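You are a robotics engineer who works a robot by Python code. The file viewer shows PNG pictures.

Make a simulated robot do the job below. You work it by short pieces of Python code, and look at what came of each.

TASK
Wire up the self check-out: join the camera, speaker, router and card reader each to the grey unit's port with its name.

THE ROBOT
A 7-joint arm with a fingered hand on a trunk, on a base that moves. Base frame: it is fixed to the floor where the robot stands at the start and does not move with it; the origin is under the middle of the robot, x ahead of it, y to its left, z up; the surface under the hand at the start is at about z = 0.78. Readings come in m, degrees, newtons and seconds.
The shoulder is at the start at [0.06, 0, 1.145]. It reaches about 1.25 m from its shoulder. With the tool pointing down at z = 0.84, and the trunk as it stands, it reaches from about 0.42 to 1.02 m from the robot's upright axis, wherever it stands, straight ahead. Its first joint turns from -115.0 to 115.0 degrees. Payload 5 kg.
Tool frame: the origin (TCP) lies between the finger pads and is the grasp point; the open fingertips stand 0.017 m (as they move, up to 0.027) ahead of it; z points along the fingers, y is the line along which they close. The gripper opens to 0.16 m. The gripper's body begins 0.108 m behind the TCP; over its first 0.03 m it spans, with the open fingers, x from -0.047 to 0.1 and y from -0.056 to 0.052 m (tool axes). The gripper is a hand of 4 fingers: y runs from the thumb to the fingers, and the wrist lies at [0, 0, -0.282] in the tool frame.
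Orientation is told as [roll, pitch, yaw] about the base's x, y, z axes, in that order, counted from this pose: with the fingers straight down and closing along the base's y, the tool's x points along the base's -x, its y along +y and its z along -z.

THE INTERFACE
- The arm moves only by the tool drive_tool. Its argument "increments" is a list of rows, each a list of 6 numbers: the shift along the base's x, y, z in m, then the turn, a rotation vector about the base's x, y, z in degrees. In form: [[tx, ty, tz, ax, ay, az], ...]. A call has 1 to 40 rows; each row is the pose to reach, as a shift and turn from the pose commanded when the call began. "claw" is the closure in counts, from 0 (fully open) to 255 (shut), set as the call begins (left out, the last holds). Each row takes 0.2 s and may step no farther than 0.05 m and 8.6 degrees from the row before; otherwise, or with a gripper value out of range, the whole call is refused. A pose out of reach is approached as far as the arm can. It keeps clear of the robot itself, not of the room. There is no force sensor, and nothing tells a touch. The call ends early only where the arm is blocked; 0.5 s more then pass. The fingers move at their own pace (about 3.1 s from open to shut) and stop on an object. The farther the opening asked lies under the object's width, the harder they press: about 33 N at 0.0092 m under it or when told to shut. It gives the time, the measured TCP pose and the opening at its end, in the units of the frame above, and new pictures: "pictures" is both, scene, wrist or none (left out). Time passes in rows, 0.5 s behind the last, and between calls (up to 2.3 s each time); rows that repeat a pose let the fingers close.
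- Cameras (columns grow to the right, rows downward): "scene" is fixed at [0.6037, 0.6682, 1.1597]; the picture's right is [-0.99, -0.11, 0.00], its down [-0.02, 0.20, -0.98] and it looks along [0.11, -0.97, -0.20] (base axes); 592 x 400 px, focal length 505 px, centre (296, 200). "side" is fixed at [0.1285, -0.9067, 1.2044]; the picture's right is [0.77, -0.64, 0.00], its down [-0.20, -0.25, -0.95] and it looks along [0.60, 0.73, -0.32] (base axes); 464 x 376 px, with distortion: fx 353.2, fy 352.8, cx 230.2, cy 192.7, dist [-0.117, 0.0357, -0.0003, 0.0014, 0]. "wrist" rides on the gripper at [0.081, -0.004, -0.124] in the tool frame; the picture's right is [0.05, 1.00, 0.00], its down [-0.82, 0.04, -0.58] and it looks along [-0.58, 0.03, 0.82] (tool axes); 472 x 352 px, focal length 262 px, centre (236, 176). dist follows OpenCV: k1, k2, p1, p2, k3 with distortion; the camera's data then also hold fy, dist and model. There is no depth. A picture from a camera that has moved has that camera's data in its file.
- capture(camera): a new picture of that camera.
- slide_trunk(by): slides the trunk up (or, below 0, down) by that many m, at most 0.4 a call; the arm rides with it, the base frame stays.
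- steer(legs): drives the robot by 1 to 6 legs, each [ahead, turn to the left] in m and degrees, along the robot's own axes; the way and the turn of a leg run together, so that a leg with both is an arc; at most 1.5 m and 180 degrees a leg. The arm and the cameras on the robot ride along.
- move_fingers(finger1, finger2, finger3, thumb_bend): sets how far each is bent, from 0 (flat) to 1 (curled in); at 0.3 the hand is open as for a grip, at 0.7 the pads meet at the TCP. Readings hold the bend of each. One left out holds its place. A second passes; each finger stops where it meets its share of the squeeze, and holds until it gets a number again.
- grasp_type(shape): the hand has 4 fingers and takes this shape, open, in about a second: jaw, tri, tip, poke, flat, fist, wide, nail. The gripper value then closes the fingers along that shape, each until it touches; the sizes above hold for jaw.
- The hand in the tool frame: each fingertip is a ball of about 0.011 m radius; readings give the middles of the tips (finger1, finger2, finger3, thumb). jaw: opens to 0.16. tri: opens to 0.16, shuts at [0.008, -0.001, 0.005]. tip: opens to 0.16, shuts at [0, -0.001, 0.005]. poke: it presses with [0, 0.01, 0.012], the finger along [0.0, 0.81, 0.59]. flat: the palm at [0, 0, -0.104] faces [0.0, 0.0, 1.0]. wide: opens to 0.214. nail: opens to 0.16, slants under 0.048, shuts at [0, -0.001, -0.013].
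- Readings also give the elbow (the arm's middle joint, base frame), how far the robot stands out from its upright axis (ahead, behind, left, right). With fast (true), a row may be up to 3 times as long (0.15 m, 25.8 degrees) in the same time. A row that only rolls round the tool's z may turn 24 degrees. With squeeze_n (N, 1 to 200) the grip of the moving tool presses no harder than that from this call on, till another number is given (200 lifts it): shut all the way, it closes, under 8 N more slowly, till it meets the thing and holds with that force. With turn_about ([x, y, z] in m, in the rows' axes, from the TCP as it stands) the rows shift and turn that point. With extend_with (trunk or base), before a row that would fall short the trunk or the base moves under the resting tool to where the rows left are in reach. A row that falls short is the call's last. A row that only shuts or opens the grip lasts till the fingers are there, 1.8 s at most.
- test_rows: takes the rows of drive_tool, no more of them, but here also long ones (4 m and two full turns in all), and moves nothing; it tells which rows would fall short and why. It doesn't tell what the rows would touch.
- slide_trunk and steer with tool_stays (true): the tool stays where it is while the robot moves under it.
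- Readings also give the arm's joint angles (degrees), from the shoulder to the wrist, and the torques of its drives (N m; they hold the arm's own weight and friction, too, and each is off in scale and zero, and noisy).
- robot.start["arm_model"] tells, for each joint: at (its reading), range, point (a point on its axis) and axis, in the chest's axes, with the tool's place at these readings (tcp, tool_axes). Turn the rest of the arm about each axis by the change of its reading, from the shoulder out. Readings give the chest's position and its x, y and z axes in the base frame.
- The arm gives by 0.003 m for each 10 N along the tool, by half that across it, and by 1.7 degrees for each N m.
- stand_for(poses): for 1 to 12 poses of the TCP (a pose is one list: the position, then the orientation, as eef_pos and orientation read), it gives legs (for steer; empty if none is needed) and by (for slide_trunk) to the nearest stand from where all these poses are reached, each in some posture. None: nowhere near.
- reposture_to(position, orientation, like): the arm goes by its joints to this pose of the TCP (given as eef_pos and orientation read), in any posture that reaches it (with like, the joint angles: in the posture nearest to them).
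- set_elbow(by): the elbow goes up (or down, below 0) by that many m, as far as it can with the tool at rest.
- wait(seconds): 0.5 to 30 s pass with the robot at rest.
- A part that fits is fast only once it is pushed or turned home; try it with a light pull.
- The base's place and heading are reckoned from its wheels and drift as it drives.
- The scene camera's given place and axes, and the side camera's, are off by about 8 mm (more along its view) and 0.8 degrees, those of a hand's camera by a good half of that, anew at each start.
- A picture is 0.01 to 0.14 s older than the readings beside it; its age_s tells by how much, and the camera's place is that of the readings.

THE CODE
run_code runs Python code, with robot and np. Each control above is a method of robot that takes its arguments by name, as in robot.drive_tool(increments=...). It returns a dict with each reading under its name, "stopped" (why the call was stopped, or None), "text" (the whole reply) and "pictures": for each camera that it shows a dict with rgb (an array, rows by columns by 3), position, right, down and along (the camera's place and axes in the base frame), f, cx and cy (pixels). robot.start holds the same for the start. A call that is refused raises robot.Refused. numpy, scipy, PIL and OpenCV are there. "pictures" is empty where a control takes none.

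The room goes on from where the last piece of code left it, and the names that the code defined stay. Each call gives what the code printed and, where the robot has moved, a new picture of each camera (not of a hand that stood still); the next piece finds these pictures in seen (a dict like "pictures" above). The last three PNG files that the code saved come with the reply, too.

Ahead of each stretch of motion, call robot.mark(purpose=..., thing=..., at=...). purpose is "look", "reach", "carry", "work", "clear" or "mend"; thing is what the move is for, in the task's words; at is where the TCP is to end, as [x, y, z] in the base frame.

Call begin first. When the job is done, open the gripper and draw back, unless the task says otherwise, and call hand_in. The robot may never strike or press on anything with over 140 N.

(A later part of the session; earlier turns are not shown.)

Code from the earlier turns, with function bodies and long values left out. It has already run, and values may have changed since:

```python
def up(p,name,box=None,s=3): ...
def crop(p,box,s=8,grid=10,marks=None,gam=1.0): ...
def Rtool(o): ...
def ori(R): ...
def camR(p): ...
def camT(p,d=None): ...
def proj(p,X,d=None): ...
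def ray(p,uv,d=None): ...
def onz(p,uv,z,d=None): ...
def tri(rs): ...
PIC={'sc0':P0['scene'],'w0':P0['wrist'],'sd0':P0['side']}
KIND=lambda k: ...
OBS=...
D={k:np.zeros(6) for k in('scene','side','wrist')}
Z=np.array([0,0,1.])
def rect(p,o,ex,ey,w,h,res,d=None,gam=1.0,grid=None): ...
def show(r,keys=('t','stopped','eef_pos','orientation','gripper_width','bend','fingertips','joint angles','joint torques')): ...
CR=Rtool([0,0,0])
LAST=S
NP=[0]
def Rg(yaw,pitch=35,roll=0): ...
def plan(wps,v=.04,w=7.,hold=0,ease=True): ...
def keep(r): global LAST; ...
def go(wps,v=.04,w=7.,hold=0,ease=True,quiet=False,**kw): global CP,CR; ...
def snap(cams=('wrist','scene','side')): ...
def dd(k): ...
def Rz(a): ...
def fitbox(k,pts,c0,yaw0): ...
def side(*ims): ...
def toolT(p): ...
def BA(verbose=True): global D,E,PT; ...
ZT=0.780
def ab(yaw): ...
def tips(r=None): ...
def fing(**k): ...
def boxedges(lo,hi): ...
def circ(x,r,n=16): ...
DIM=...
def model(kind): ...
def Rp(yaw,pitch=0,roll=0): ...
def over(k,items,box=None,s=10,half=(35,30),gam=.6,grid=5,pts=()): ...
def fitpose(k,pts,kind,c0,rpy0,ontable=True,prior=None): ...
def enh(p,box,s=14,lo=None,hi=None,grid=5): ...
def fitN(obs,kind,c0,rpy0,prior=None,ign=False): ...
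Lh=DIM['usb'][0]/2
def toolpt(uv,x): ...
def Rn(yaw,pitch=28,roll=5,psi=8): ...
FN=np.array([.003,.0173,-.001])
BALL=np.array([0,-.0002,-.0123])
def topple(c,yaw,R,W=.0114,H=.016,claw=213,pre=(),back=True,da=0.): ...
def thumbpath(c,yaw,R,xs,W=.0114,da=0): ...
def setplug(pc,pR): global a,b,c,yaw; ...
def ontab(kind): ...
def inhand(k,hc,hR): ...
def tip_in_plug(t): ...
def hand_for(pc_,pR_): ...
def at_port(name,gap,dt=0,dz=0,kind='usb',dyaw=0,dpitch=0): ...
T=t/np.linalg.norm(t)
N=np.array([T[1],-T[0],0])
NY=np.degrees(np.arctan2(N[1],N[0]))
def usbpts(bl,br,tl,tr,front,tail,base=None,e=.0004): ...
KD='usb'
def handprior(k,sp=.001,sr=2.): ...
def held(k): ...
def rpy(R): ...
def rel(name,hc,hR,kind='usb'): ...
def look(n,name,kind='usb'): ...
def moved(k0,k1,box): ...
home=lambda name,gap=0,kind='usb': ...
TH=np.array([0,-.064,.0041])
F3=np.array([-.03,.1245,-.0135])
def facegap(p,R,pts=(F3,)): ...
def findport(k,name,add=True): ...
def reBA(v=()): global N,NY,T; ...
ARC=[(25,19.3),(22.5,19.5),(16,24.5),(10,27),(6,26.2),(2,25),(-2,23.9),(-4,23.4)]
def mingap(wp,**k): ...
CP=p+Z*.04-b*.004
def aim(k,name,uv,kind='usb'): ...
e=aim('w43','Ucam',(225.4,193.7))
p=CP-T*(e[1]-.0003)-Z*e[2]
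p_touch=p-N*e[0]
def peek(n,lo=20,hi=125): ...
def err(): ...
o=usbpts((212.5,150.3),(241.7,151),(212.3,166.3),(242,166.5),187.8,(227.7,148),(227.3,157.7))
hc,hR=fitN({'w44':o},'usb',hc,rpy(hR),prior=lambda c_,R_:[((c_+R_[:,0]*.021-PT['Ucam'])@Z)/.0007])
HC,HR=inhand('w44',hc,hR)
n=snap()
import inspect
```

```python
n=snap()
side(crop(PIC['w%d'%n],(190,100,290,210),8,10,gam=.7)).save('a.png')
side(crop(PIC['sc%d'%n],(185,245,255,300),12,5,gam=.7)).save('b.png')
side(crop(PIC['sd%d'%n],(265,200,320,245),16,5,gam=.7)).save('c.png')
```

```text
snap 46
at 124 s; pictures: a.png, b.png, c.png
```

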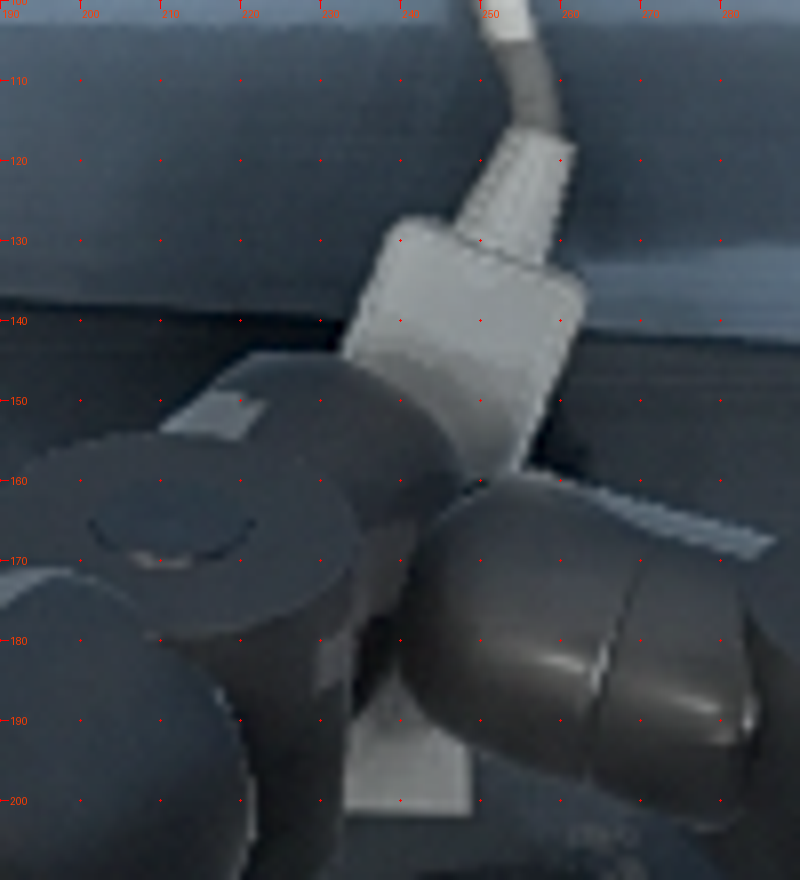

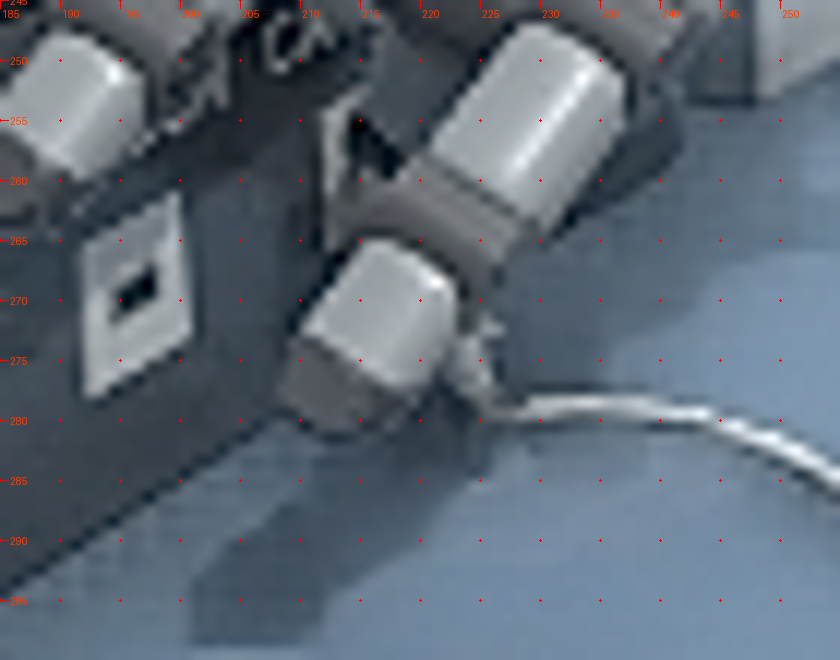

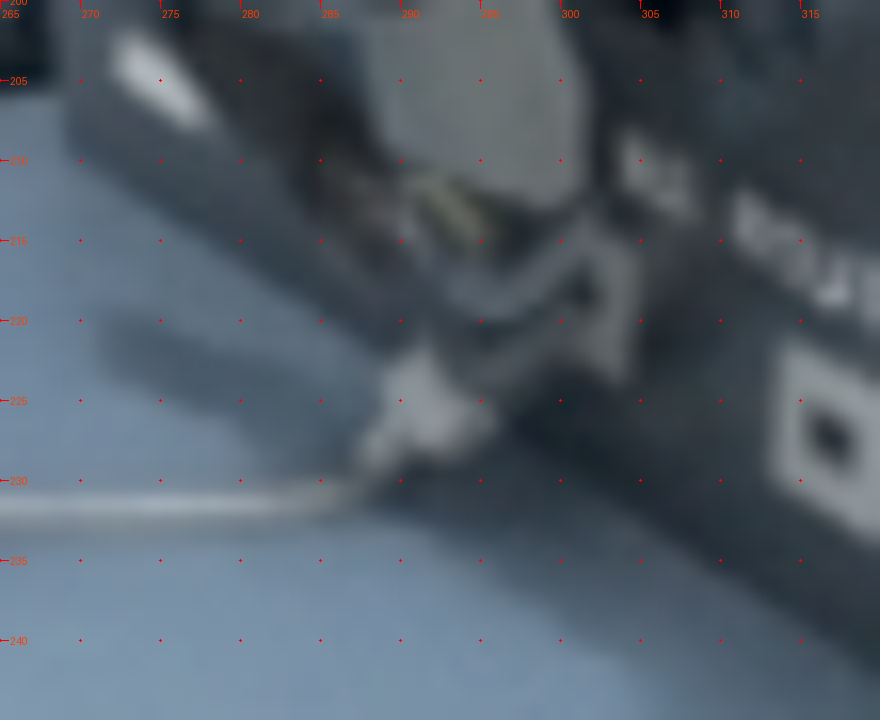

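```python
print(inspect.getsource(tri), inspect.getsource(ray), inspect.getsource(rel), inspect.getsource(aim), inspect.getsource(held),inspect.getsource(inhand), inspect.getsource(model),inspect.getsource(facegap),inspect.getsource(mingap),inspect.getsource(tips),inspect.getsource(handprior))
rs=[ray(PIC['w46'],(257.5,117.3),dd('w46')),ray(PIC['sc46'],(225.3,278),dd('sc46')),ray(PIC['sd46'],(287.6,229.2),dd('sd46'))]
print(tri(rs))
pc,pR=fitN({'w46':{('p',-.0135-.009,0,0):(257.5,117.3),('p',-.0131,-.008,-.0052):(240.5,126),('p',-.0131,.008,-.0052):(264,136)},'sc46':{('p',-.0225,0,0):(225.3,278)},'sd46':{('p',-.0225,0,0):(287.6,229.2),('p',-.0135,0,0):(289.3,226.8)}},'usb',[.865,-.31,.80],[-16,-50,20])
side(over('w46',[('usb',pc,pR)],box=(210,105,280,190),s=8),over('sc46',[('usb',pc,pR)],s=14,half=(18,22)),over('sd46',[('usb',pc,pR)],s=16,half=(14,18))).save('a.png')
```

```text
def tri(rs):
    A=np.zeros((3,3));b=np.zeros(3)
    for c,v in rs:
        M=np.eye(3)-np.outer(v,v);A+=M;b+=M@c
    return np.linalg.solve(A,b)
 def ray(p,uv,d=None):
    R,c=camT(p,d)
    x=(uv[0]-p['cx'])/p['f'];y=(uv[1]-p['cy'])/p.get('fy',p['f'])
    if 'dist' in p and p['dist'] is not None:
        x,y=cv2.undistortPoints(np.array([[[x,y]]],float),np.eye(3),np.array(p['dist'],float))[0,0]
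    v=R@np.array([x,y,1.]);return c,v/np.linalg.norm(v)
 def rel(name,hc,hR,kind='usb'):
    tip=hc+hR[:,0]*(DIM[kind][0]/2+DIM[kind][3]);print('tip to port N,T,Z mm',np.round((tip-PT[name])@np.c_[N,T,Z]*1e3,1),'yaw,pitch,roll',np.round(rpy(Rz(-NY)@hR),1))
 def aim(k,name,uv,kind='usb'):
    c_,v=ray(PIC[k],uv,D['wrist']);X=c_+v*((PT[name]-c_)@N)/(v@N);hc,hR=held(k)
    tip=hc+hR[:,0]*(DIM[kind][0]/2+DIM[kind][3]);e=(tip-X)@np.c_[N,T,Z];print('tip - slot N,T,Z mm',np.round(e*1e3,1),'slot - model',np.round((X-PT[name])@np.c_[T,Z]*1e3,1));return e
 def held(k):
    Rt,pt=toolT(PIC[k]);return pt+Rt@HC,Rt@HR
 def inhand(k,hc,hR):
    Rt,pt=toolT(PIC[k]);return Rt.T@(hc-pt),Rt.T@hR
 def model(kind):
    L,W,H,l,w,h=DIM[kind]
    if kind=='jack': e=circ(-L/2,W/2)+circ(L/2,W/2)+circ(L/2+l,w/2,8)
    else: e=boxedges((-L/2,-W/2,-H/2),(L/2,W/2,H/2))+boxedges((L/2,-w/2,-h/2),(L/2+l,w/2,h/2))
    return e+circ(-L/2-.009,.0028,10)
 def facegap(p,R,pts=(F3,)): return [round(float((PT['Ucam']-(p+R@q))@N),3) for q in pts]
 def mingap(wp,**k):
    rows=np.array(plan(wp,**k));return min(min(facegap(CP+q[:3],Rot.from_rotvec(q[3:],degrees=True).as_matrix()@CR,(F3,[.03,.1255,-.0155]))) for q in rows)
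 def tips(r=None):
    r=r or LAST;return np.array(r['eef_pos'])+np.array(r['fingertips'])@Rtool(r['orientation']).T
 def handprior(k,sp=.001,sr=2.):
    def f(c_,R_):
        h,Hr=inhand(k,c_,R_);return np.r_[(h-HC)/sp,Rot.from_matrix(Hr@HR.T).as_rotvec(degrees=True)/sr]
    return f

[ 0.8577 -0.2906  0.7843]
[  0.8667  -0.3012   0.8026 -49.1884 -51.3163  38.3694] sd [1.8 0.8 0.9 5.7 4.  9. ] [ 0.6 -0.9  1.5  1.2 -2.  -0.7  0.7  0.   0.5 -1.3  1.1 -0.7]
at 124 s; pictures: a.png
```

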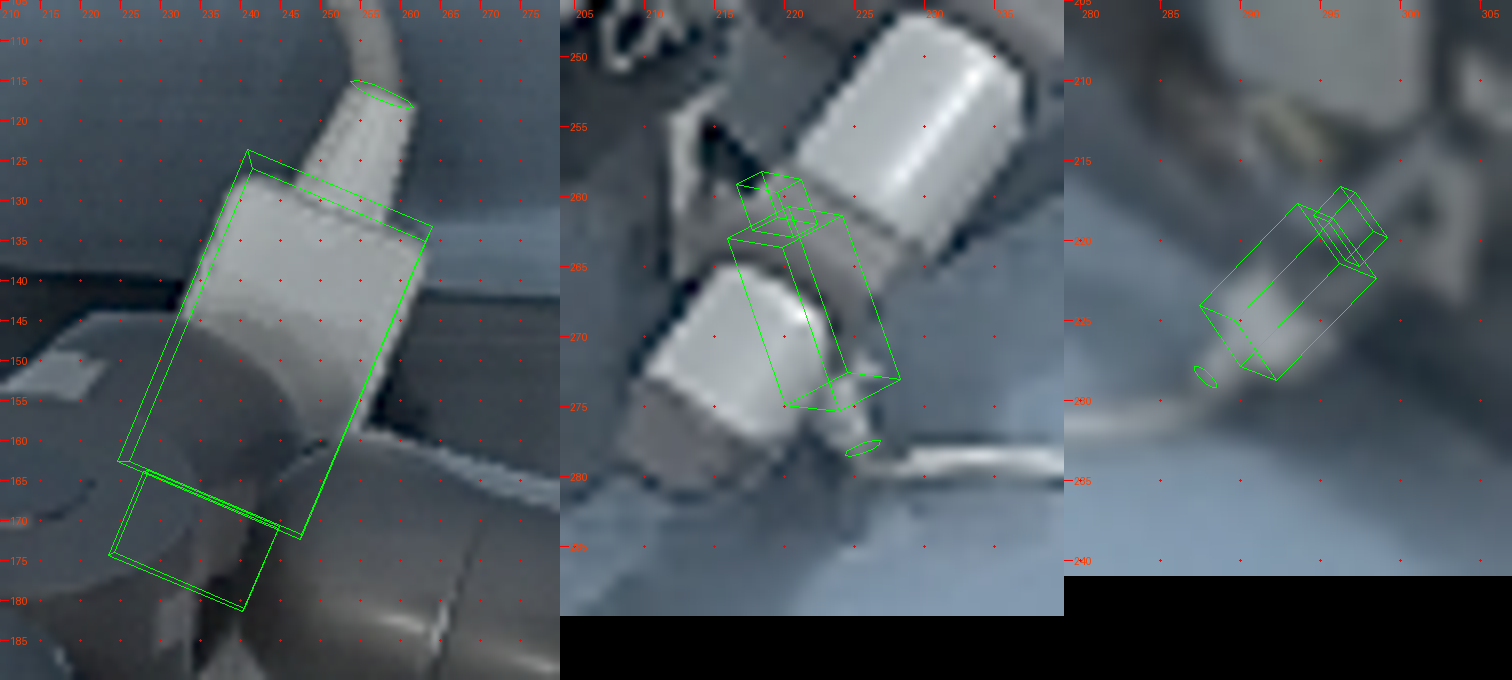

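```python
M=np.c_[N,T,Z];P0=PT['Ucam']
print('tips',np.round((tips()-P0)@M*1e3,1))
print('plug c',np.round((pc-P0)@M*1e3,1),'axes',np.round(pR.T@M,2))
for s in(-.0225,-.0135,.0135,.021):print(s,np.round((pc+pR[:,0]*s-P0)@M*1e3,1))
print('tips in plug',np.round((tips()-pc)@pR*1e3,1))
print('tool axes',np.round(Rtool(LAST['orientation']).T@M,2))
up(PIC['w46'],'a.png',s=2.2);up(PIC['sc46'],'b.png',(100,150,500,400),s=3);up(PIC['sd46'],'c.png',(130,100,400,300),s=4)
```

```text
tips [[-69.7 120.7  12.4]
 [-28.2   6.5  11.3]
 [-17.4 123.7  40.3]
 [-21.6 -11.1   1.8]]
plug c [-20.8  10.9 -16.5] axes [[ 0.52 -0.34  0.78]
 [ 0.02  0.92  0.39]
 [-0.85 -0.19  0.49]]
-0.0225 [-32.6  18.6 -34. ]
-0.0135 [-27.9  15.5 -27. ]
0.0135 [-13.8   6.3  -5.9]
0.021 [-9.8  3.8 -0.1]
tips in plug [[-40.5 111.3  35.4]
 [ 19.3   6.5  20.7]
 [  7.6 126.    3.9]
 [ 21.3 -13.2  13.7]]
tool axes [[-0.88 -0.05 -0.48]
 [-0.09  1.    0.05]
 [ 0.48  0.08 -0.88]]
at 124 s; pictures: a.png, b.png, c.png
```

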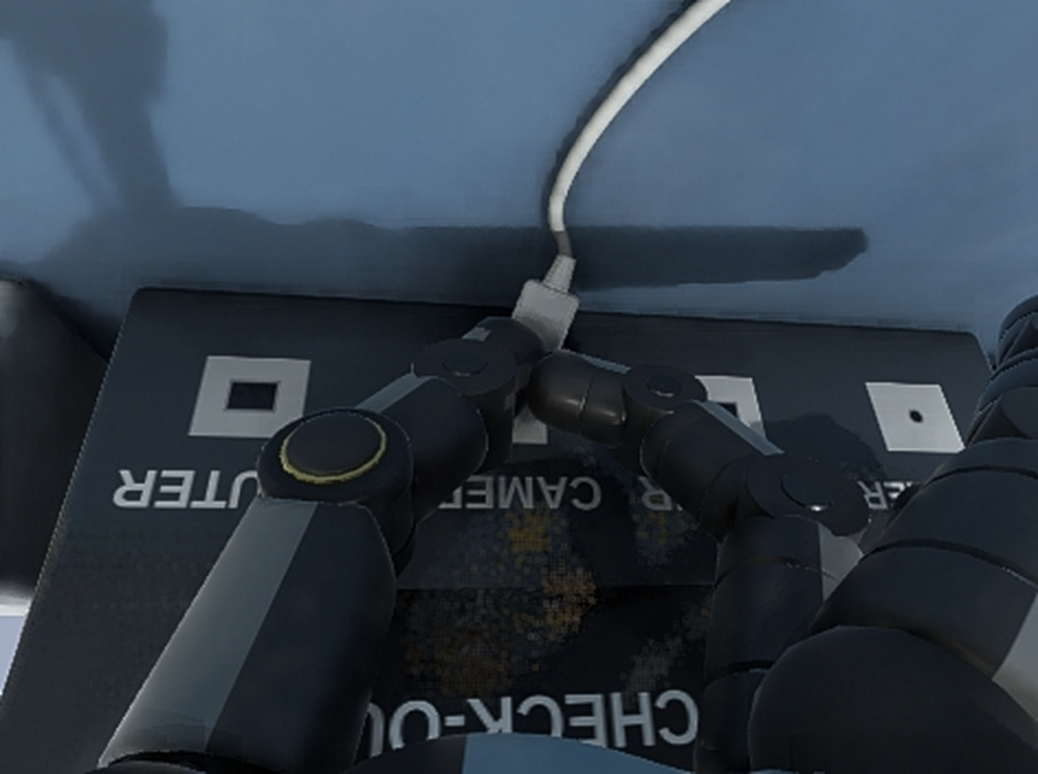

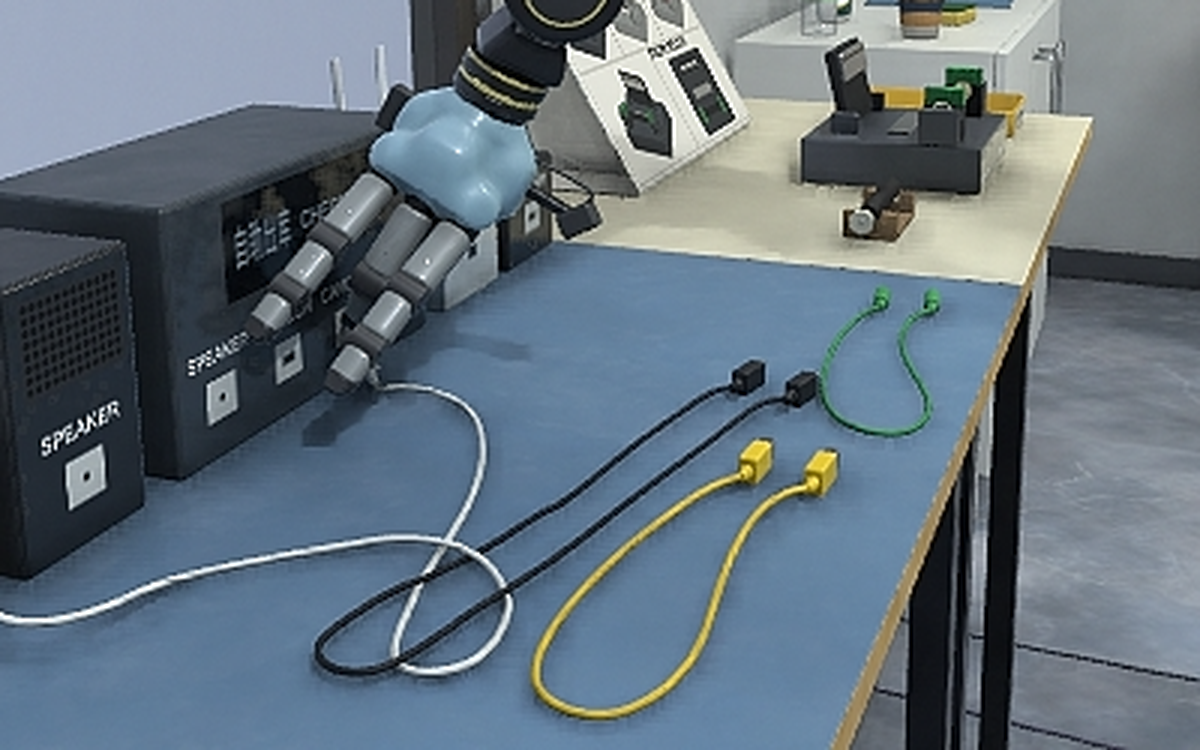

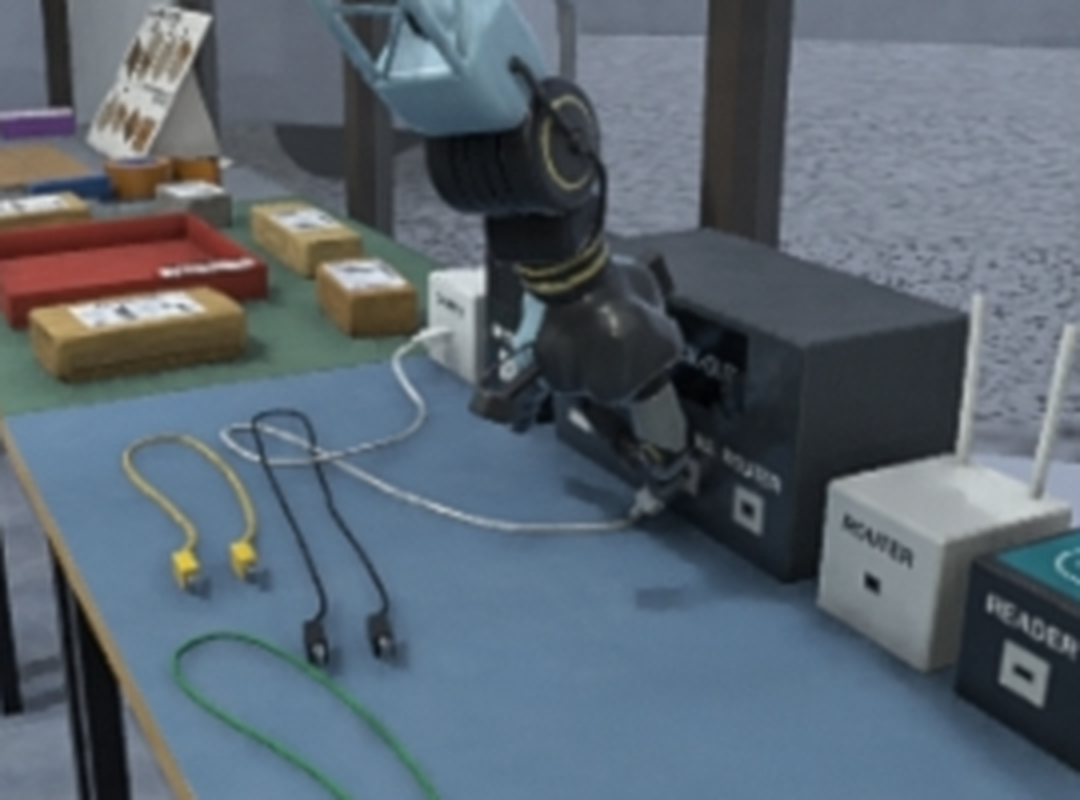

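```python
p1=np.array(LAST['eef_pos'])-N*.03+Z*.008
robot.mark(purpose='mend',thing='white camera cable plug',at=p1.tolist())
r=go([(CP-N*.008+Z*.005,CR),(p1,CR)],v=.007)
n=snap()
side(crop(PIC['w%d'%n],(190,90,290,210),6,10,gam=.7),crop(PIC['sc%d'%n],(195,240,255,300),10,5,gam=.7),crop(PIC['sd%d'%n],(265,200,315,245),12,5,gam=.7)).save('a.png')
```

```text
{'t': 126.4, 'stopped': None, 'eef_pos': [0.8323, -0.3056, 0.832], 'orientation': [3.7, -28.7, -12.6], 'gripper_width': 0.1155, 'bend': [0.01, 0.7, 0.0, 0.7], 'fingertips': [[0.0296, 0.1264, -0.0172], [-0.0003, 0.0176, -0.0034], [-0.0297, 0.1262, -0.0165], [0.0002, 0.0027, 0.0106]], 'joint angles': [42.5, 52.3, 24.9, 97.0, -48.3, 9.6, -63.5], 'joint torques': [0.78, -45.17, 1.77, -12.24, 0.06, -1.34, -0.48]}
rows 7 err mm [ 1.8 -1.3 -0.5] deg [ 0.11 -0.12 -0.08]
snap 47
at 126 s; pictures: scene, wrist, side, a.png
```

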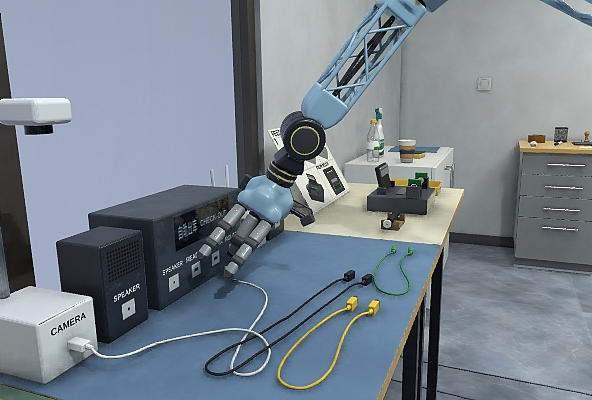

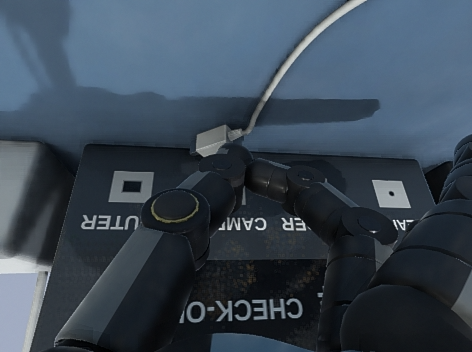

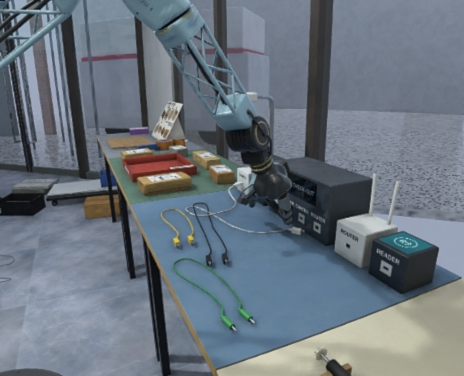

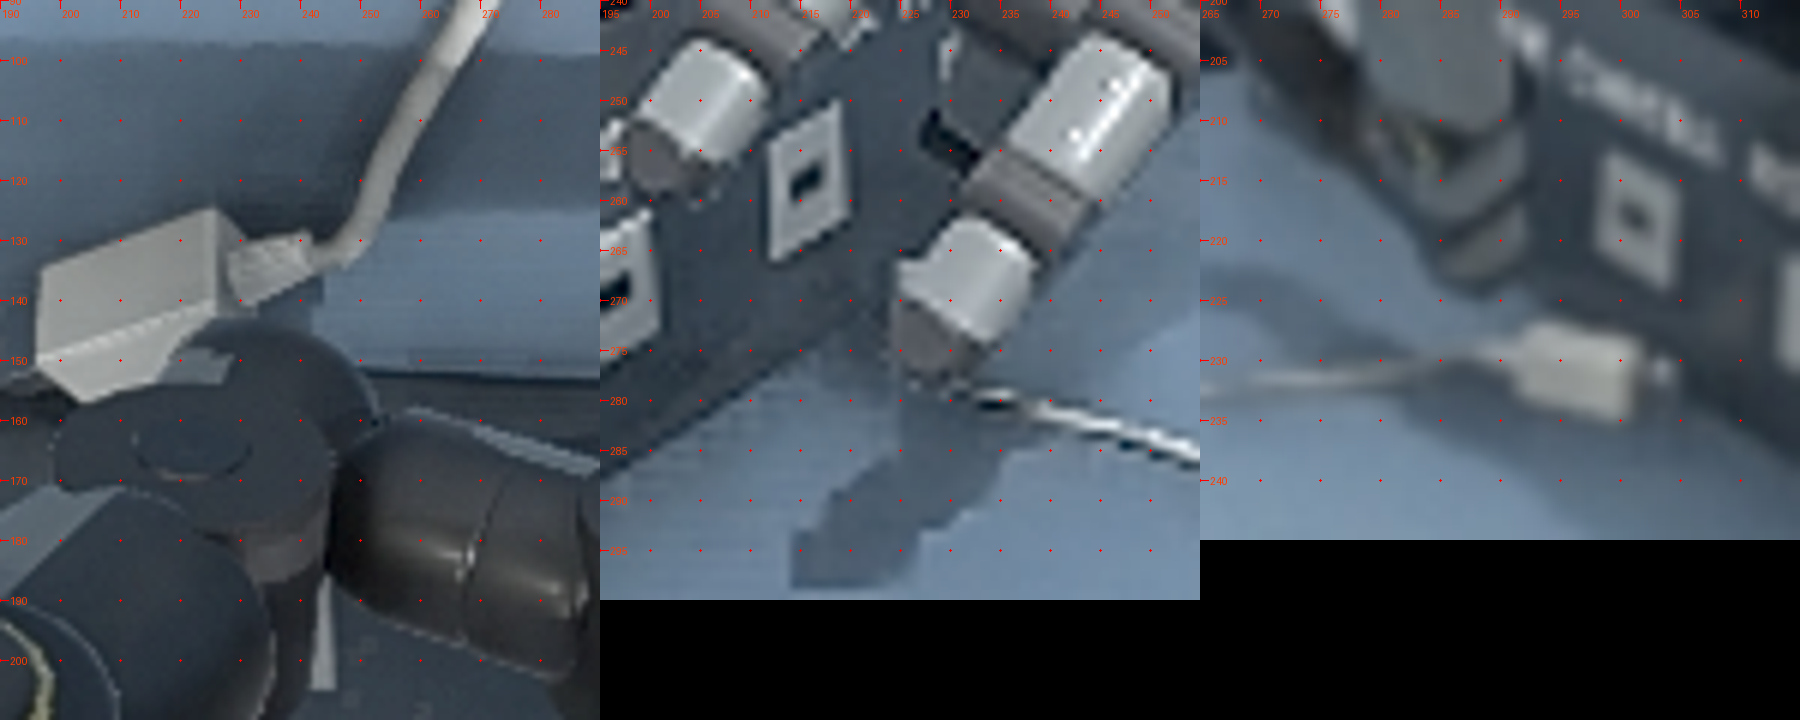

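```python
L,W,H=DIM['usb'][:3]
# flat hypothesis: near side is -y (right side of plug)
for roll,obs in((0,{(1,-1,-1):(196.7,134.5),(-1,-1,-1):(225.7,124.3),(1,-1,1):(195.8,150),(-1,-1,1):(226.2,140),(1,1,1):(204.5,157.3)}),
                (90,{(1,-1,1):(196.7,134.5),(-1,-1,1):(225.7,124.3),(1,1,1):(195.8,150),(-1,1,1):(226.2,140),(1,1,-1):(204.5,157.3)})):
    q=fitN({'w47':{**obs,('p',-.0225,0,0):(242,132.5)},'sd47':{('p',0,0,0):(296.2,231)}},'usb',[.86,-.32,.787],[-70,0,roll],prior=ontab('usb'))
    side(over('w47',[('usb',)+q],s=10,half=(35,30)),over('sd47',[('usb',)+q],s=18,half=(18,16))).save('a.png' if roll==0 else 'b.png')
    if roll==0:q0=q
    else:q1=q
```

```text
[  0.8604  -0.3201   0.7871 -74.2672  -2.2209  -6.1387] sd [0.7 0.2 0.4 1.  0.9 1.6] [-3.5  3.   0.   2.8 -0.2 -2.8  1.8 -2.8  2.8 -2.4 -1.   1.5  0.2 -0.6  0.4]
[  0.8579  -0.3198   0.7883 -70.8331  -0.5315  93.4927] sd [0.5 0.2 0.3 1.  0.8 1.6] [ 0.9 -0.7  1.9 -1.6  0.   1.2  0.6  0.8 -1.2  0.8 -2.5 -0.2 -1.  -0.9 -0.5]
at 126 s; pictures: a.png, b.png
```

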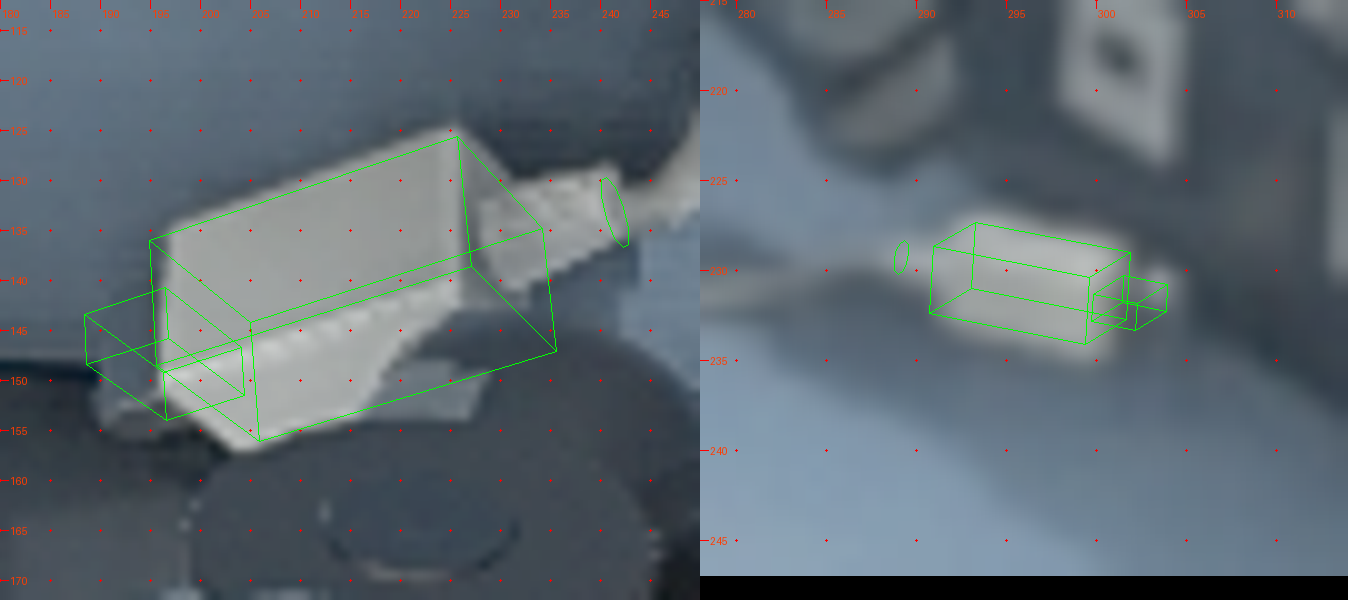

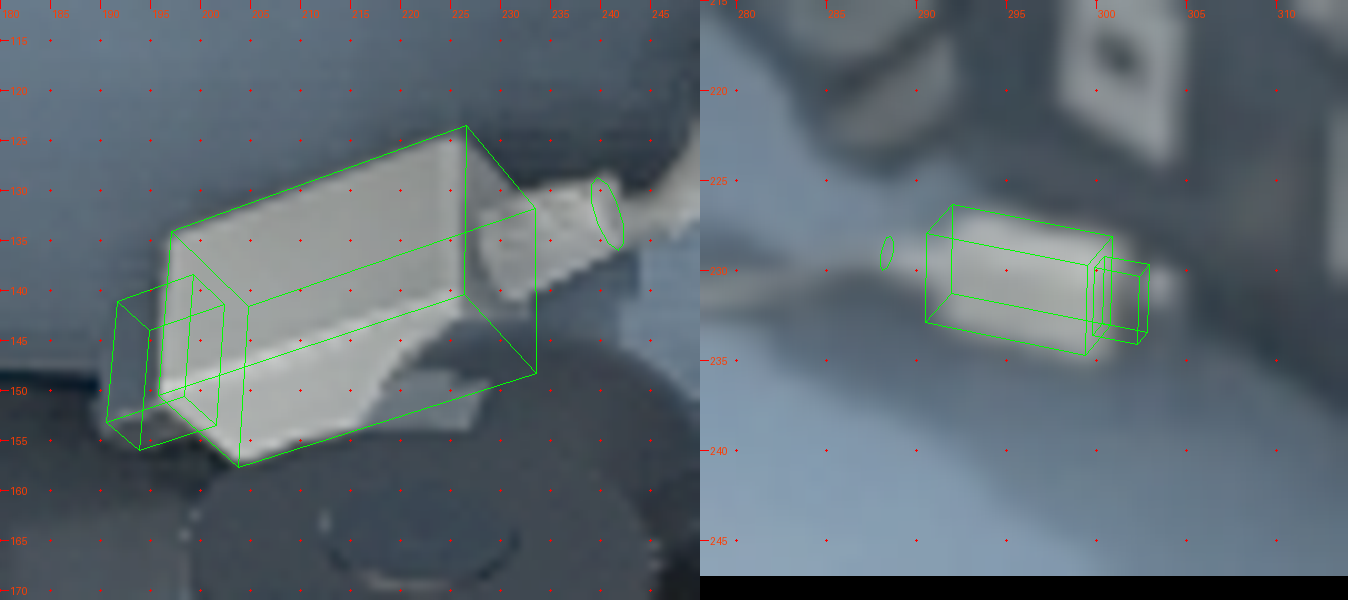

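```python
from PIL import Image, ImageDraw
ks=[k for k in PIC if k.startswith('w') and k[1:].isdigit()]
ks.sort(key=lambda k:int(k[1:]));print(ks)
def sheet(ks,box=(176,100,296,220),s=2.5,cols=6):
    w=int((box[2]-box[0])*s);h=int((box[3]-box[1])*s)
    o=Image.new('RGB',(w*cols,h*((len(ks)+cols-1)//cols)))
    for i,k in enumerate(ks):
        a_=(255*(PIC[k]['rgb']/255.)**.7).astype(np.uint8)
        im=Image.fromarray(a_).crop(box).resize((w,h),Image.BICUBIC);ImageDraw.Draw(im).text((4,4),k,fill=(255,255,0));o.paste(im,(i%cols*w,i//cols*h))
    return o
sheet(ks[:24]).save('a.png');sheet(ks[24:]).save('b.png')
```

```text
['w0', 'w1', 'w2', 'w3', 'w4', 'w5', 'w6', 'w7', 'w8', 'w9', 'w10', 'w11', 'w12', 'w13', 'w14', 'w15', 'w16', 'w17', 'w18', 'w19', 'w20', 'w21', 'w22', 'w23', 'w24', 'w25', 'w26', 'w27', 'w28', 'w29', 'w30', 'w31', 'w32', 'w33', 'w34', 'w35', 'w36', 'w37', 'w38', 'w39', 'w40', 'w41', 'w42', 'w43', 'w44', 'w45', 'w46', 'w47']
at 126 s; pictures: a.png, b.png
```

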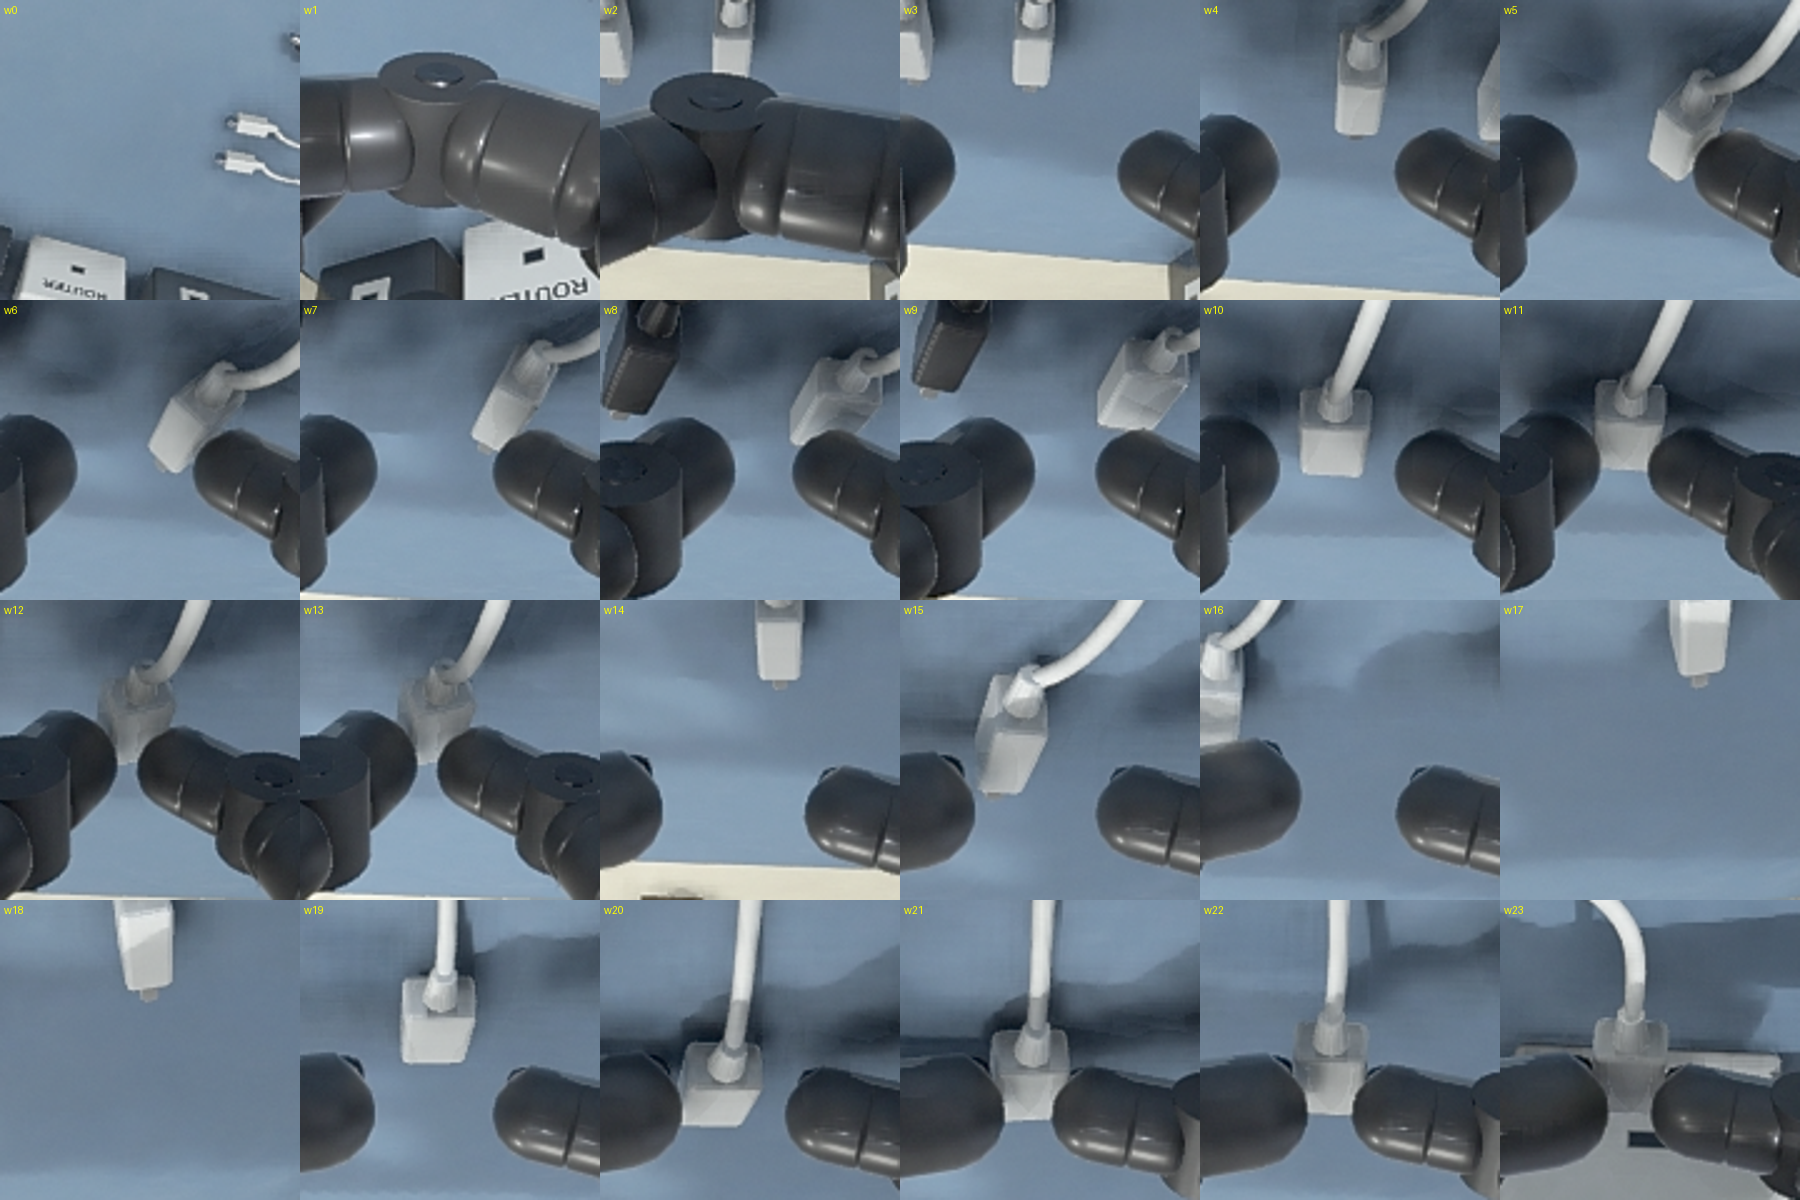

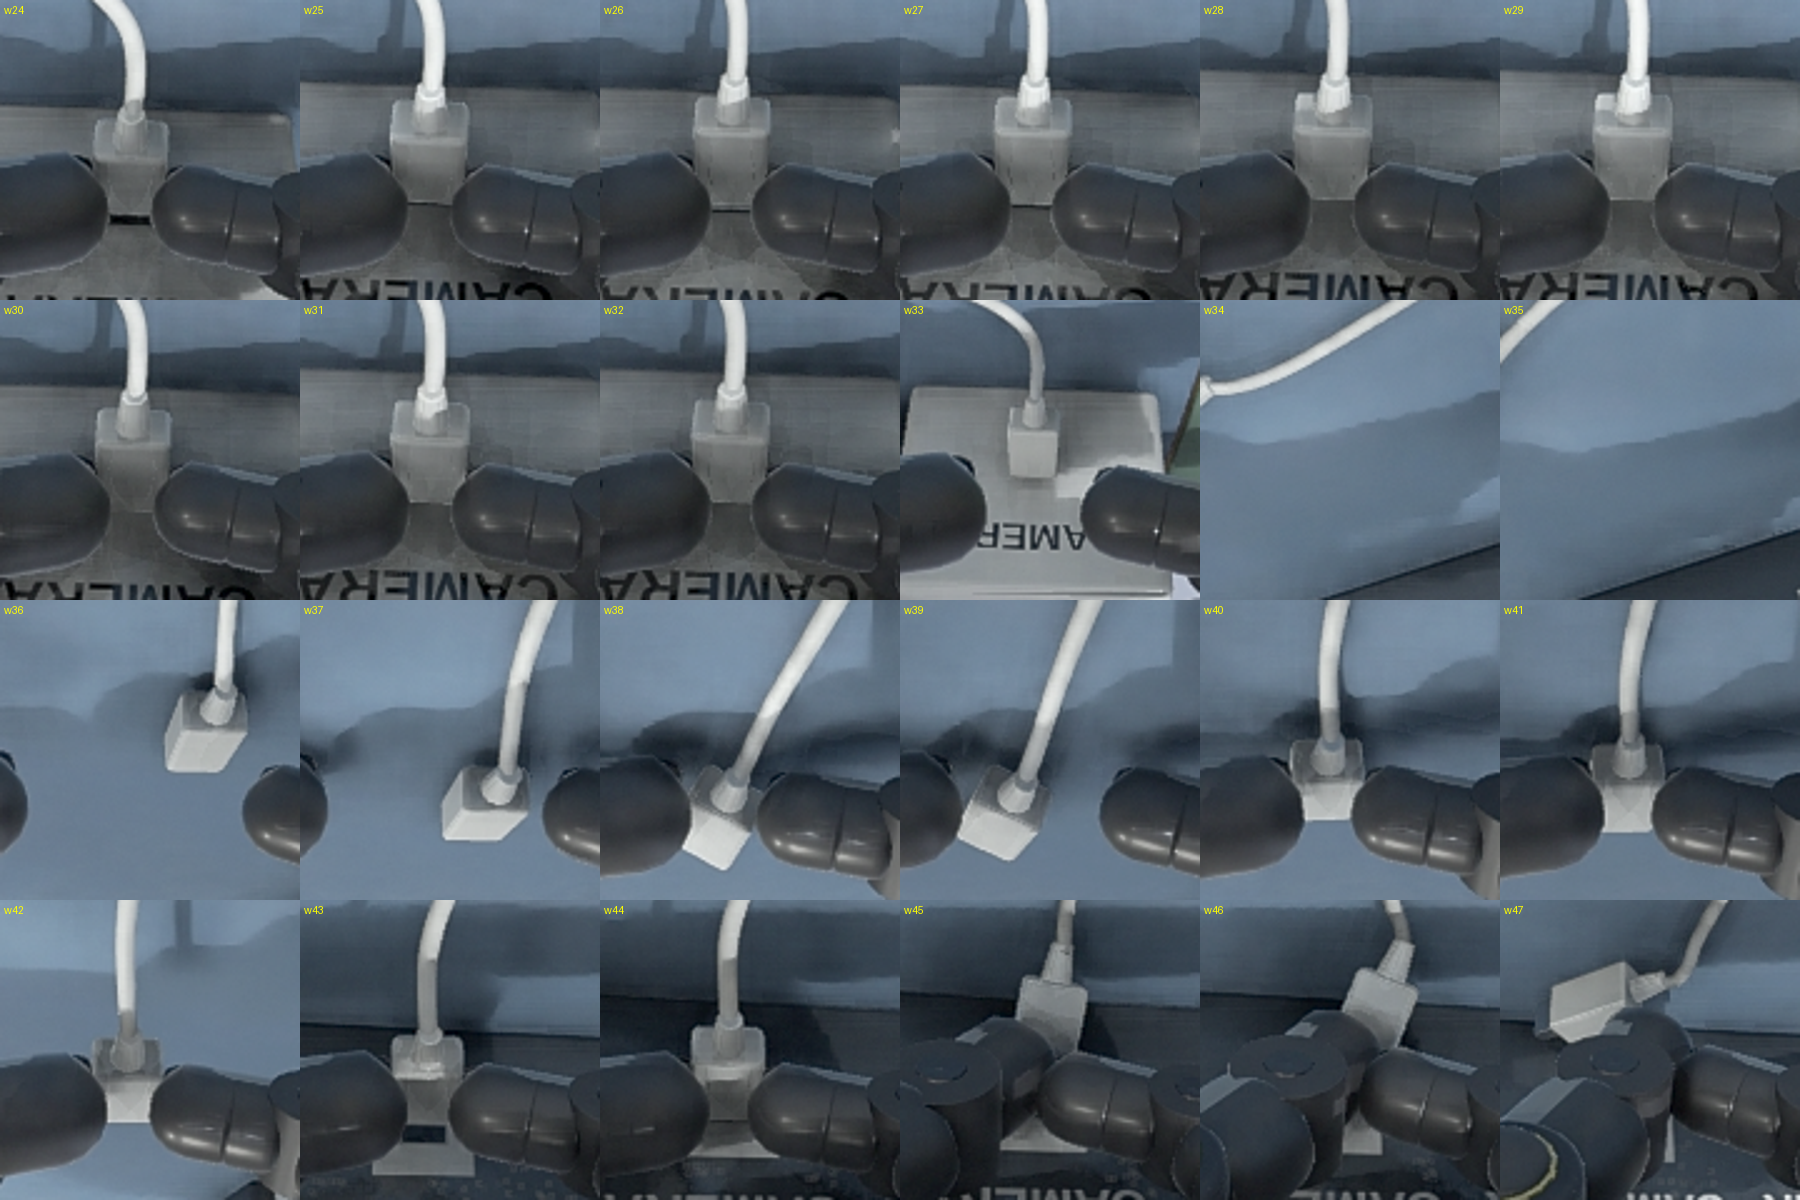

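```python
pc,pR=q1
print('plug',np.round((pc-P0)@M*1e3,1))
F3c=np.array([-.03,.098,.006])
for dy in(-4,0,4,8):
    R=Rn(NY+dy,28,5,0);ah,bh=ab(NY+dy)
    p=np.r_[pc[:2],ZT]-ah*.011+Z*.026-R@BALL
    print(dy,facegap(p,R,(F3,F3c,BALL,[0,-.06,-.04],[-.05,0,-.108],[-.05,-.056,-.138])),np.round(p+R@np.array([.03,.1255,-.0155]),3))
```

```text
plug [-24.1  -9.4 -30.8]
-4 [0.001, -0.007, 0.035, 0.052, 0.036, 0.055] [ 0.865 -0.188  0.806]
0 [0.009, 0.0, 0.035, 0.048, 0.036, 0.05] [ 0.855 -0.188  0.806]
4 [0.018, 0.007, 0.035, 0.044, 0.035, 0.045] [ 0.846 -0.188  0.806]
8 [0.026, 0.014, 0.035, 0.039, 0.034, 0.04] [ 0.837 -0.189  0.806]
at 126 s; pictures: none, as the robot has not moved
```

```python
R=Rn(NY+8,28,5,0);ah,bh=ab(NY+8)
p=np.r_[pc[:2],ZT]-ah*.008-bh*.003+Z*.025-R@BALL
print(facegap(p,R,(F3,F3c)))
robot.mark(purpose='mend',thing='white camera cable plug',at=p.tolist())
r=go([(p+Z*.018-N*.004,R),(p,R)],v=.006,claw=192,squeeze_n=6)
n=snap()
side(over('w%d'%n,[('usb',pc,pR)],s=7,half=(55,45)),over('sd%d'%n,[('usb',pc,pR)],s=14,half=(25,22))).save('a.png')
```

```text
[0.023, 0.011]
{'t': 129.1, 'stopped': None, 'eef_pos': [0.8561, -0.3201, 0.8026], 'orientation': [4.1, -28.3, -10.6], 'gripper_width': 0.0779, 'bend': [0.11, 0.69, 0.12, 0.43], 'fingertips': [[0.0297, 0.1141, -0.0055], [-0.0002, 0.0252, -0.0137], [-0.0309, 0.1135, -0.0057], [0.0004, -0.0536, 0.0032]], 'joint angles': [45.8, 59.1, 30.1, 90.0, -48.9, 13.9, -69.7], 'joint torques': [2.3, -36.75, -2.36, -9.73, 0.06, -0.38, -0.23]}
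rows 11 err mm [0.7 1.3 8.4] deg [-1.43 -0.15 -0.6 ]
snap 48
at 131 s; pictures: scene, wrist, side, a.png
```

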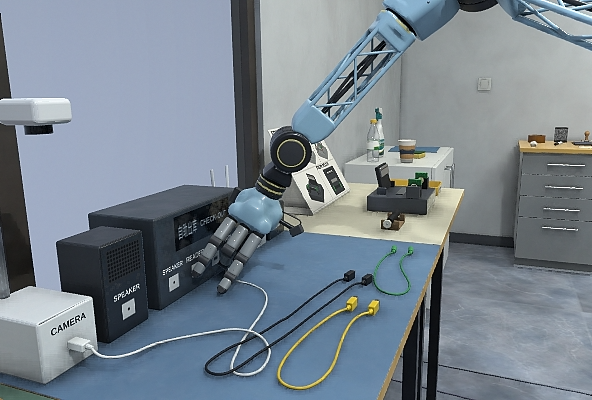

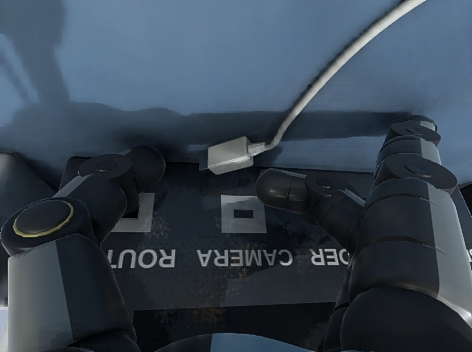

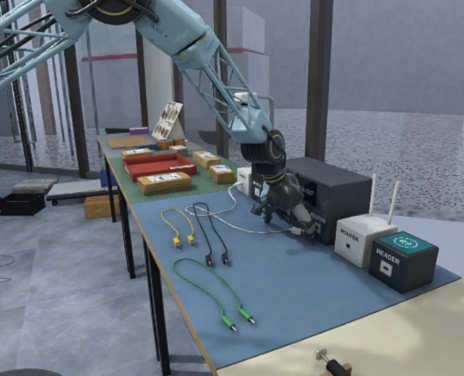

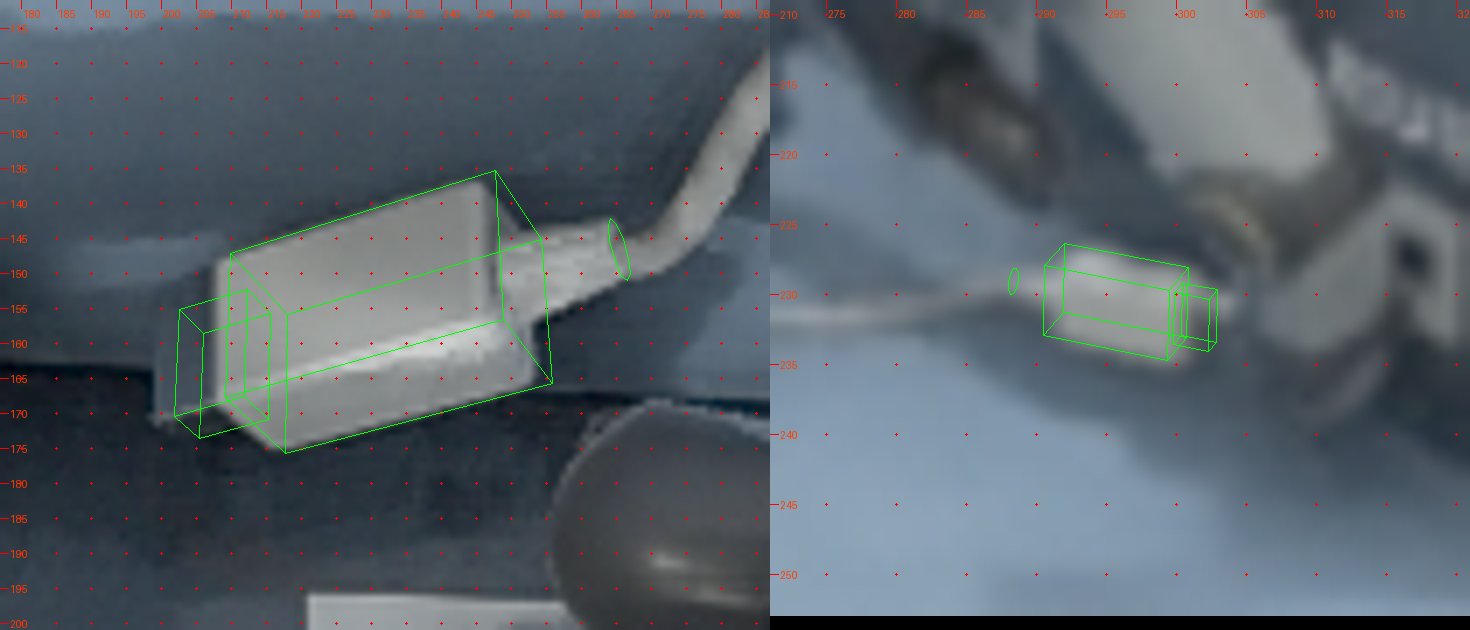

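```python
r=go([(p+Z*.014,R)],v=.007,hold=3,ease=False)
print(np.round((tips()-P0)@M*1e3,1))
```

```text
{'t': 134.2, 'stopped': None, 'eef_pos': [0.8546, -0.3204, 0.8083], 'orientation': [5.6, -27.9, -10.9], 'gripper_width': 0.0716, 'bend': [0.03, 0.65, 0.01, 0.44], 'fingertips': [[0.0298, 0.1225, -0.0122], [0.0003, 0.0301, -0.0121], [-0.03, 0.1235, -0.0141], [-0.0006, -0.062, 0.0041]], 'joint angles': [48.1, 59.5, 33.1, 89.9, -48.1, 15.5, -71.8], 'joint torques': [-0.4, -46.88, 4.91, -11.47, 0.01, -1.43, -0.45]}
rows 6 err mm [-0.8  1.   0.1] deg [-0.05 -0.01 -0.19]
[[-75.4 106.   -3.4]
 [-36.9  17.1   2.3]
 [-23.8 111.5  26.3]
 [-16.3 -71.4 -19.5]]
at 134 s; pictures: scene, wrist, side
```

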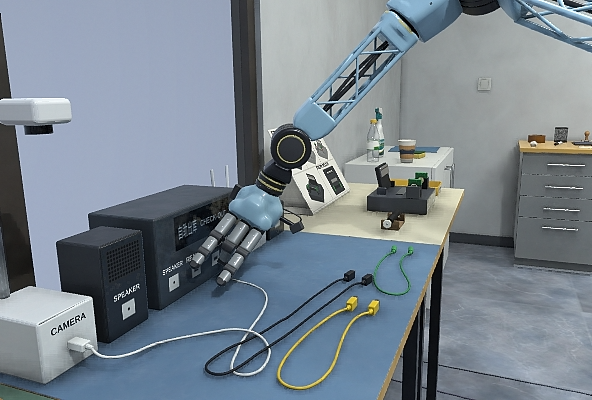

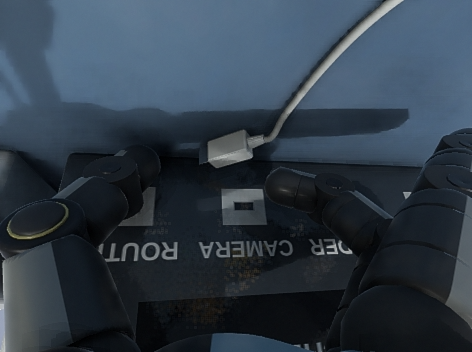

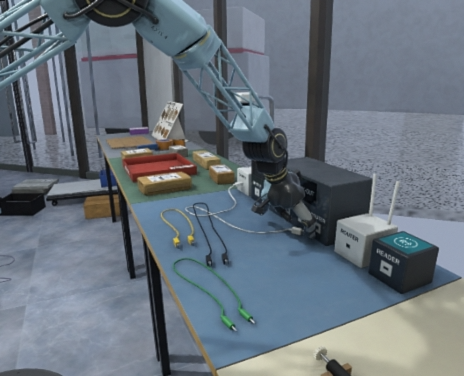

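```python
r=robot.capture(camera='wrist'); print(r['text'])
```

```text
taken
at 136 s; pictures: none, as the robot has not moved
```

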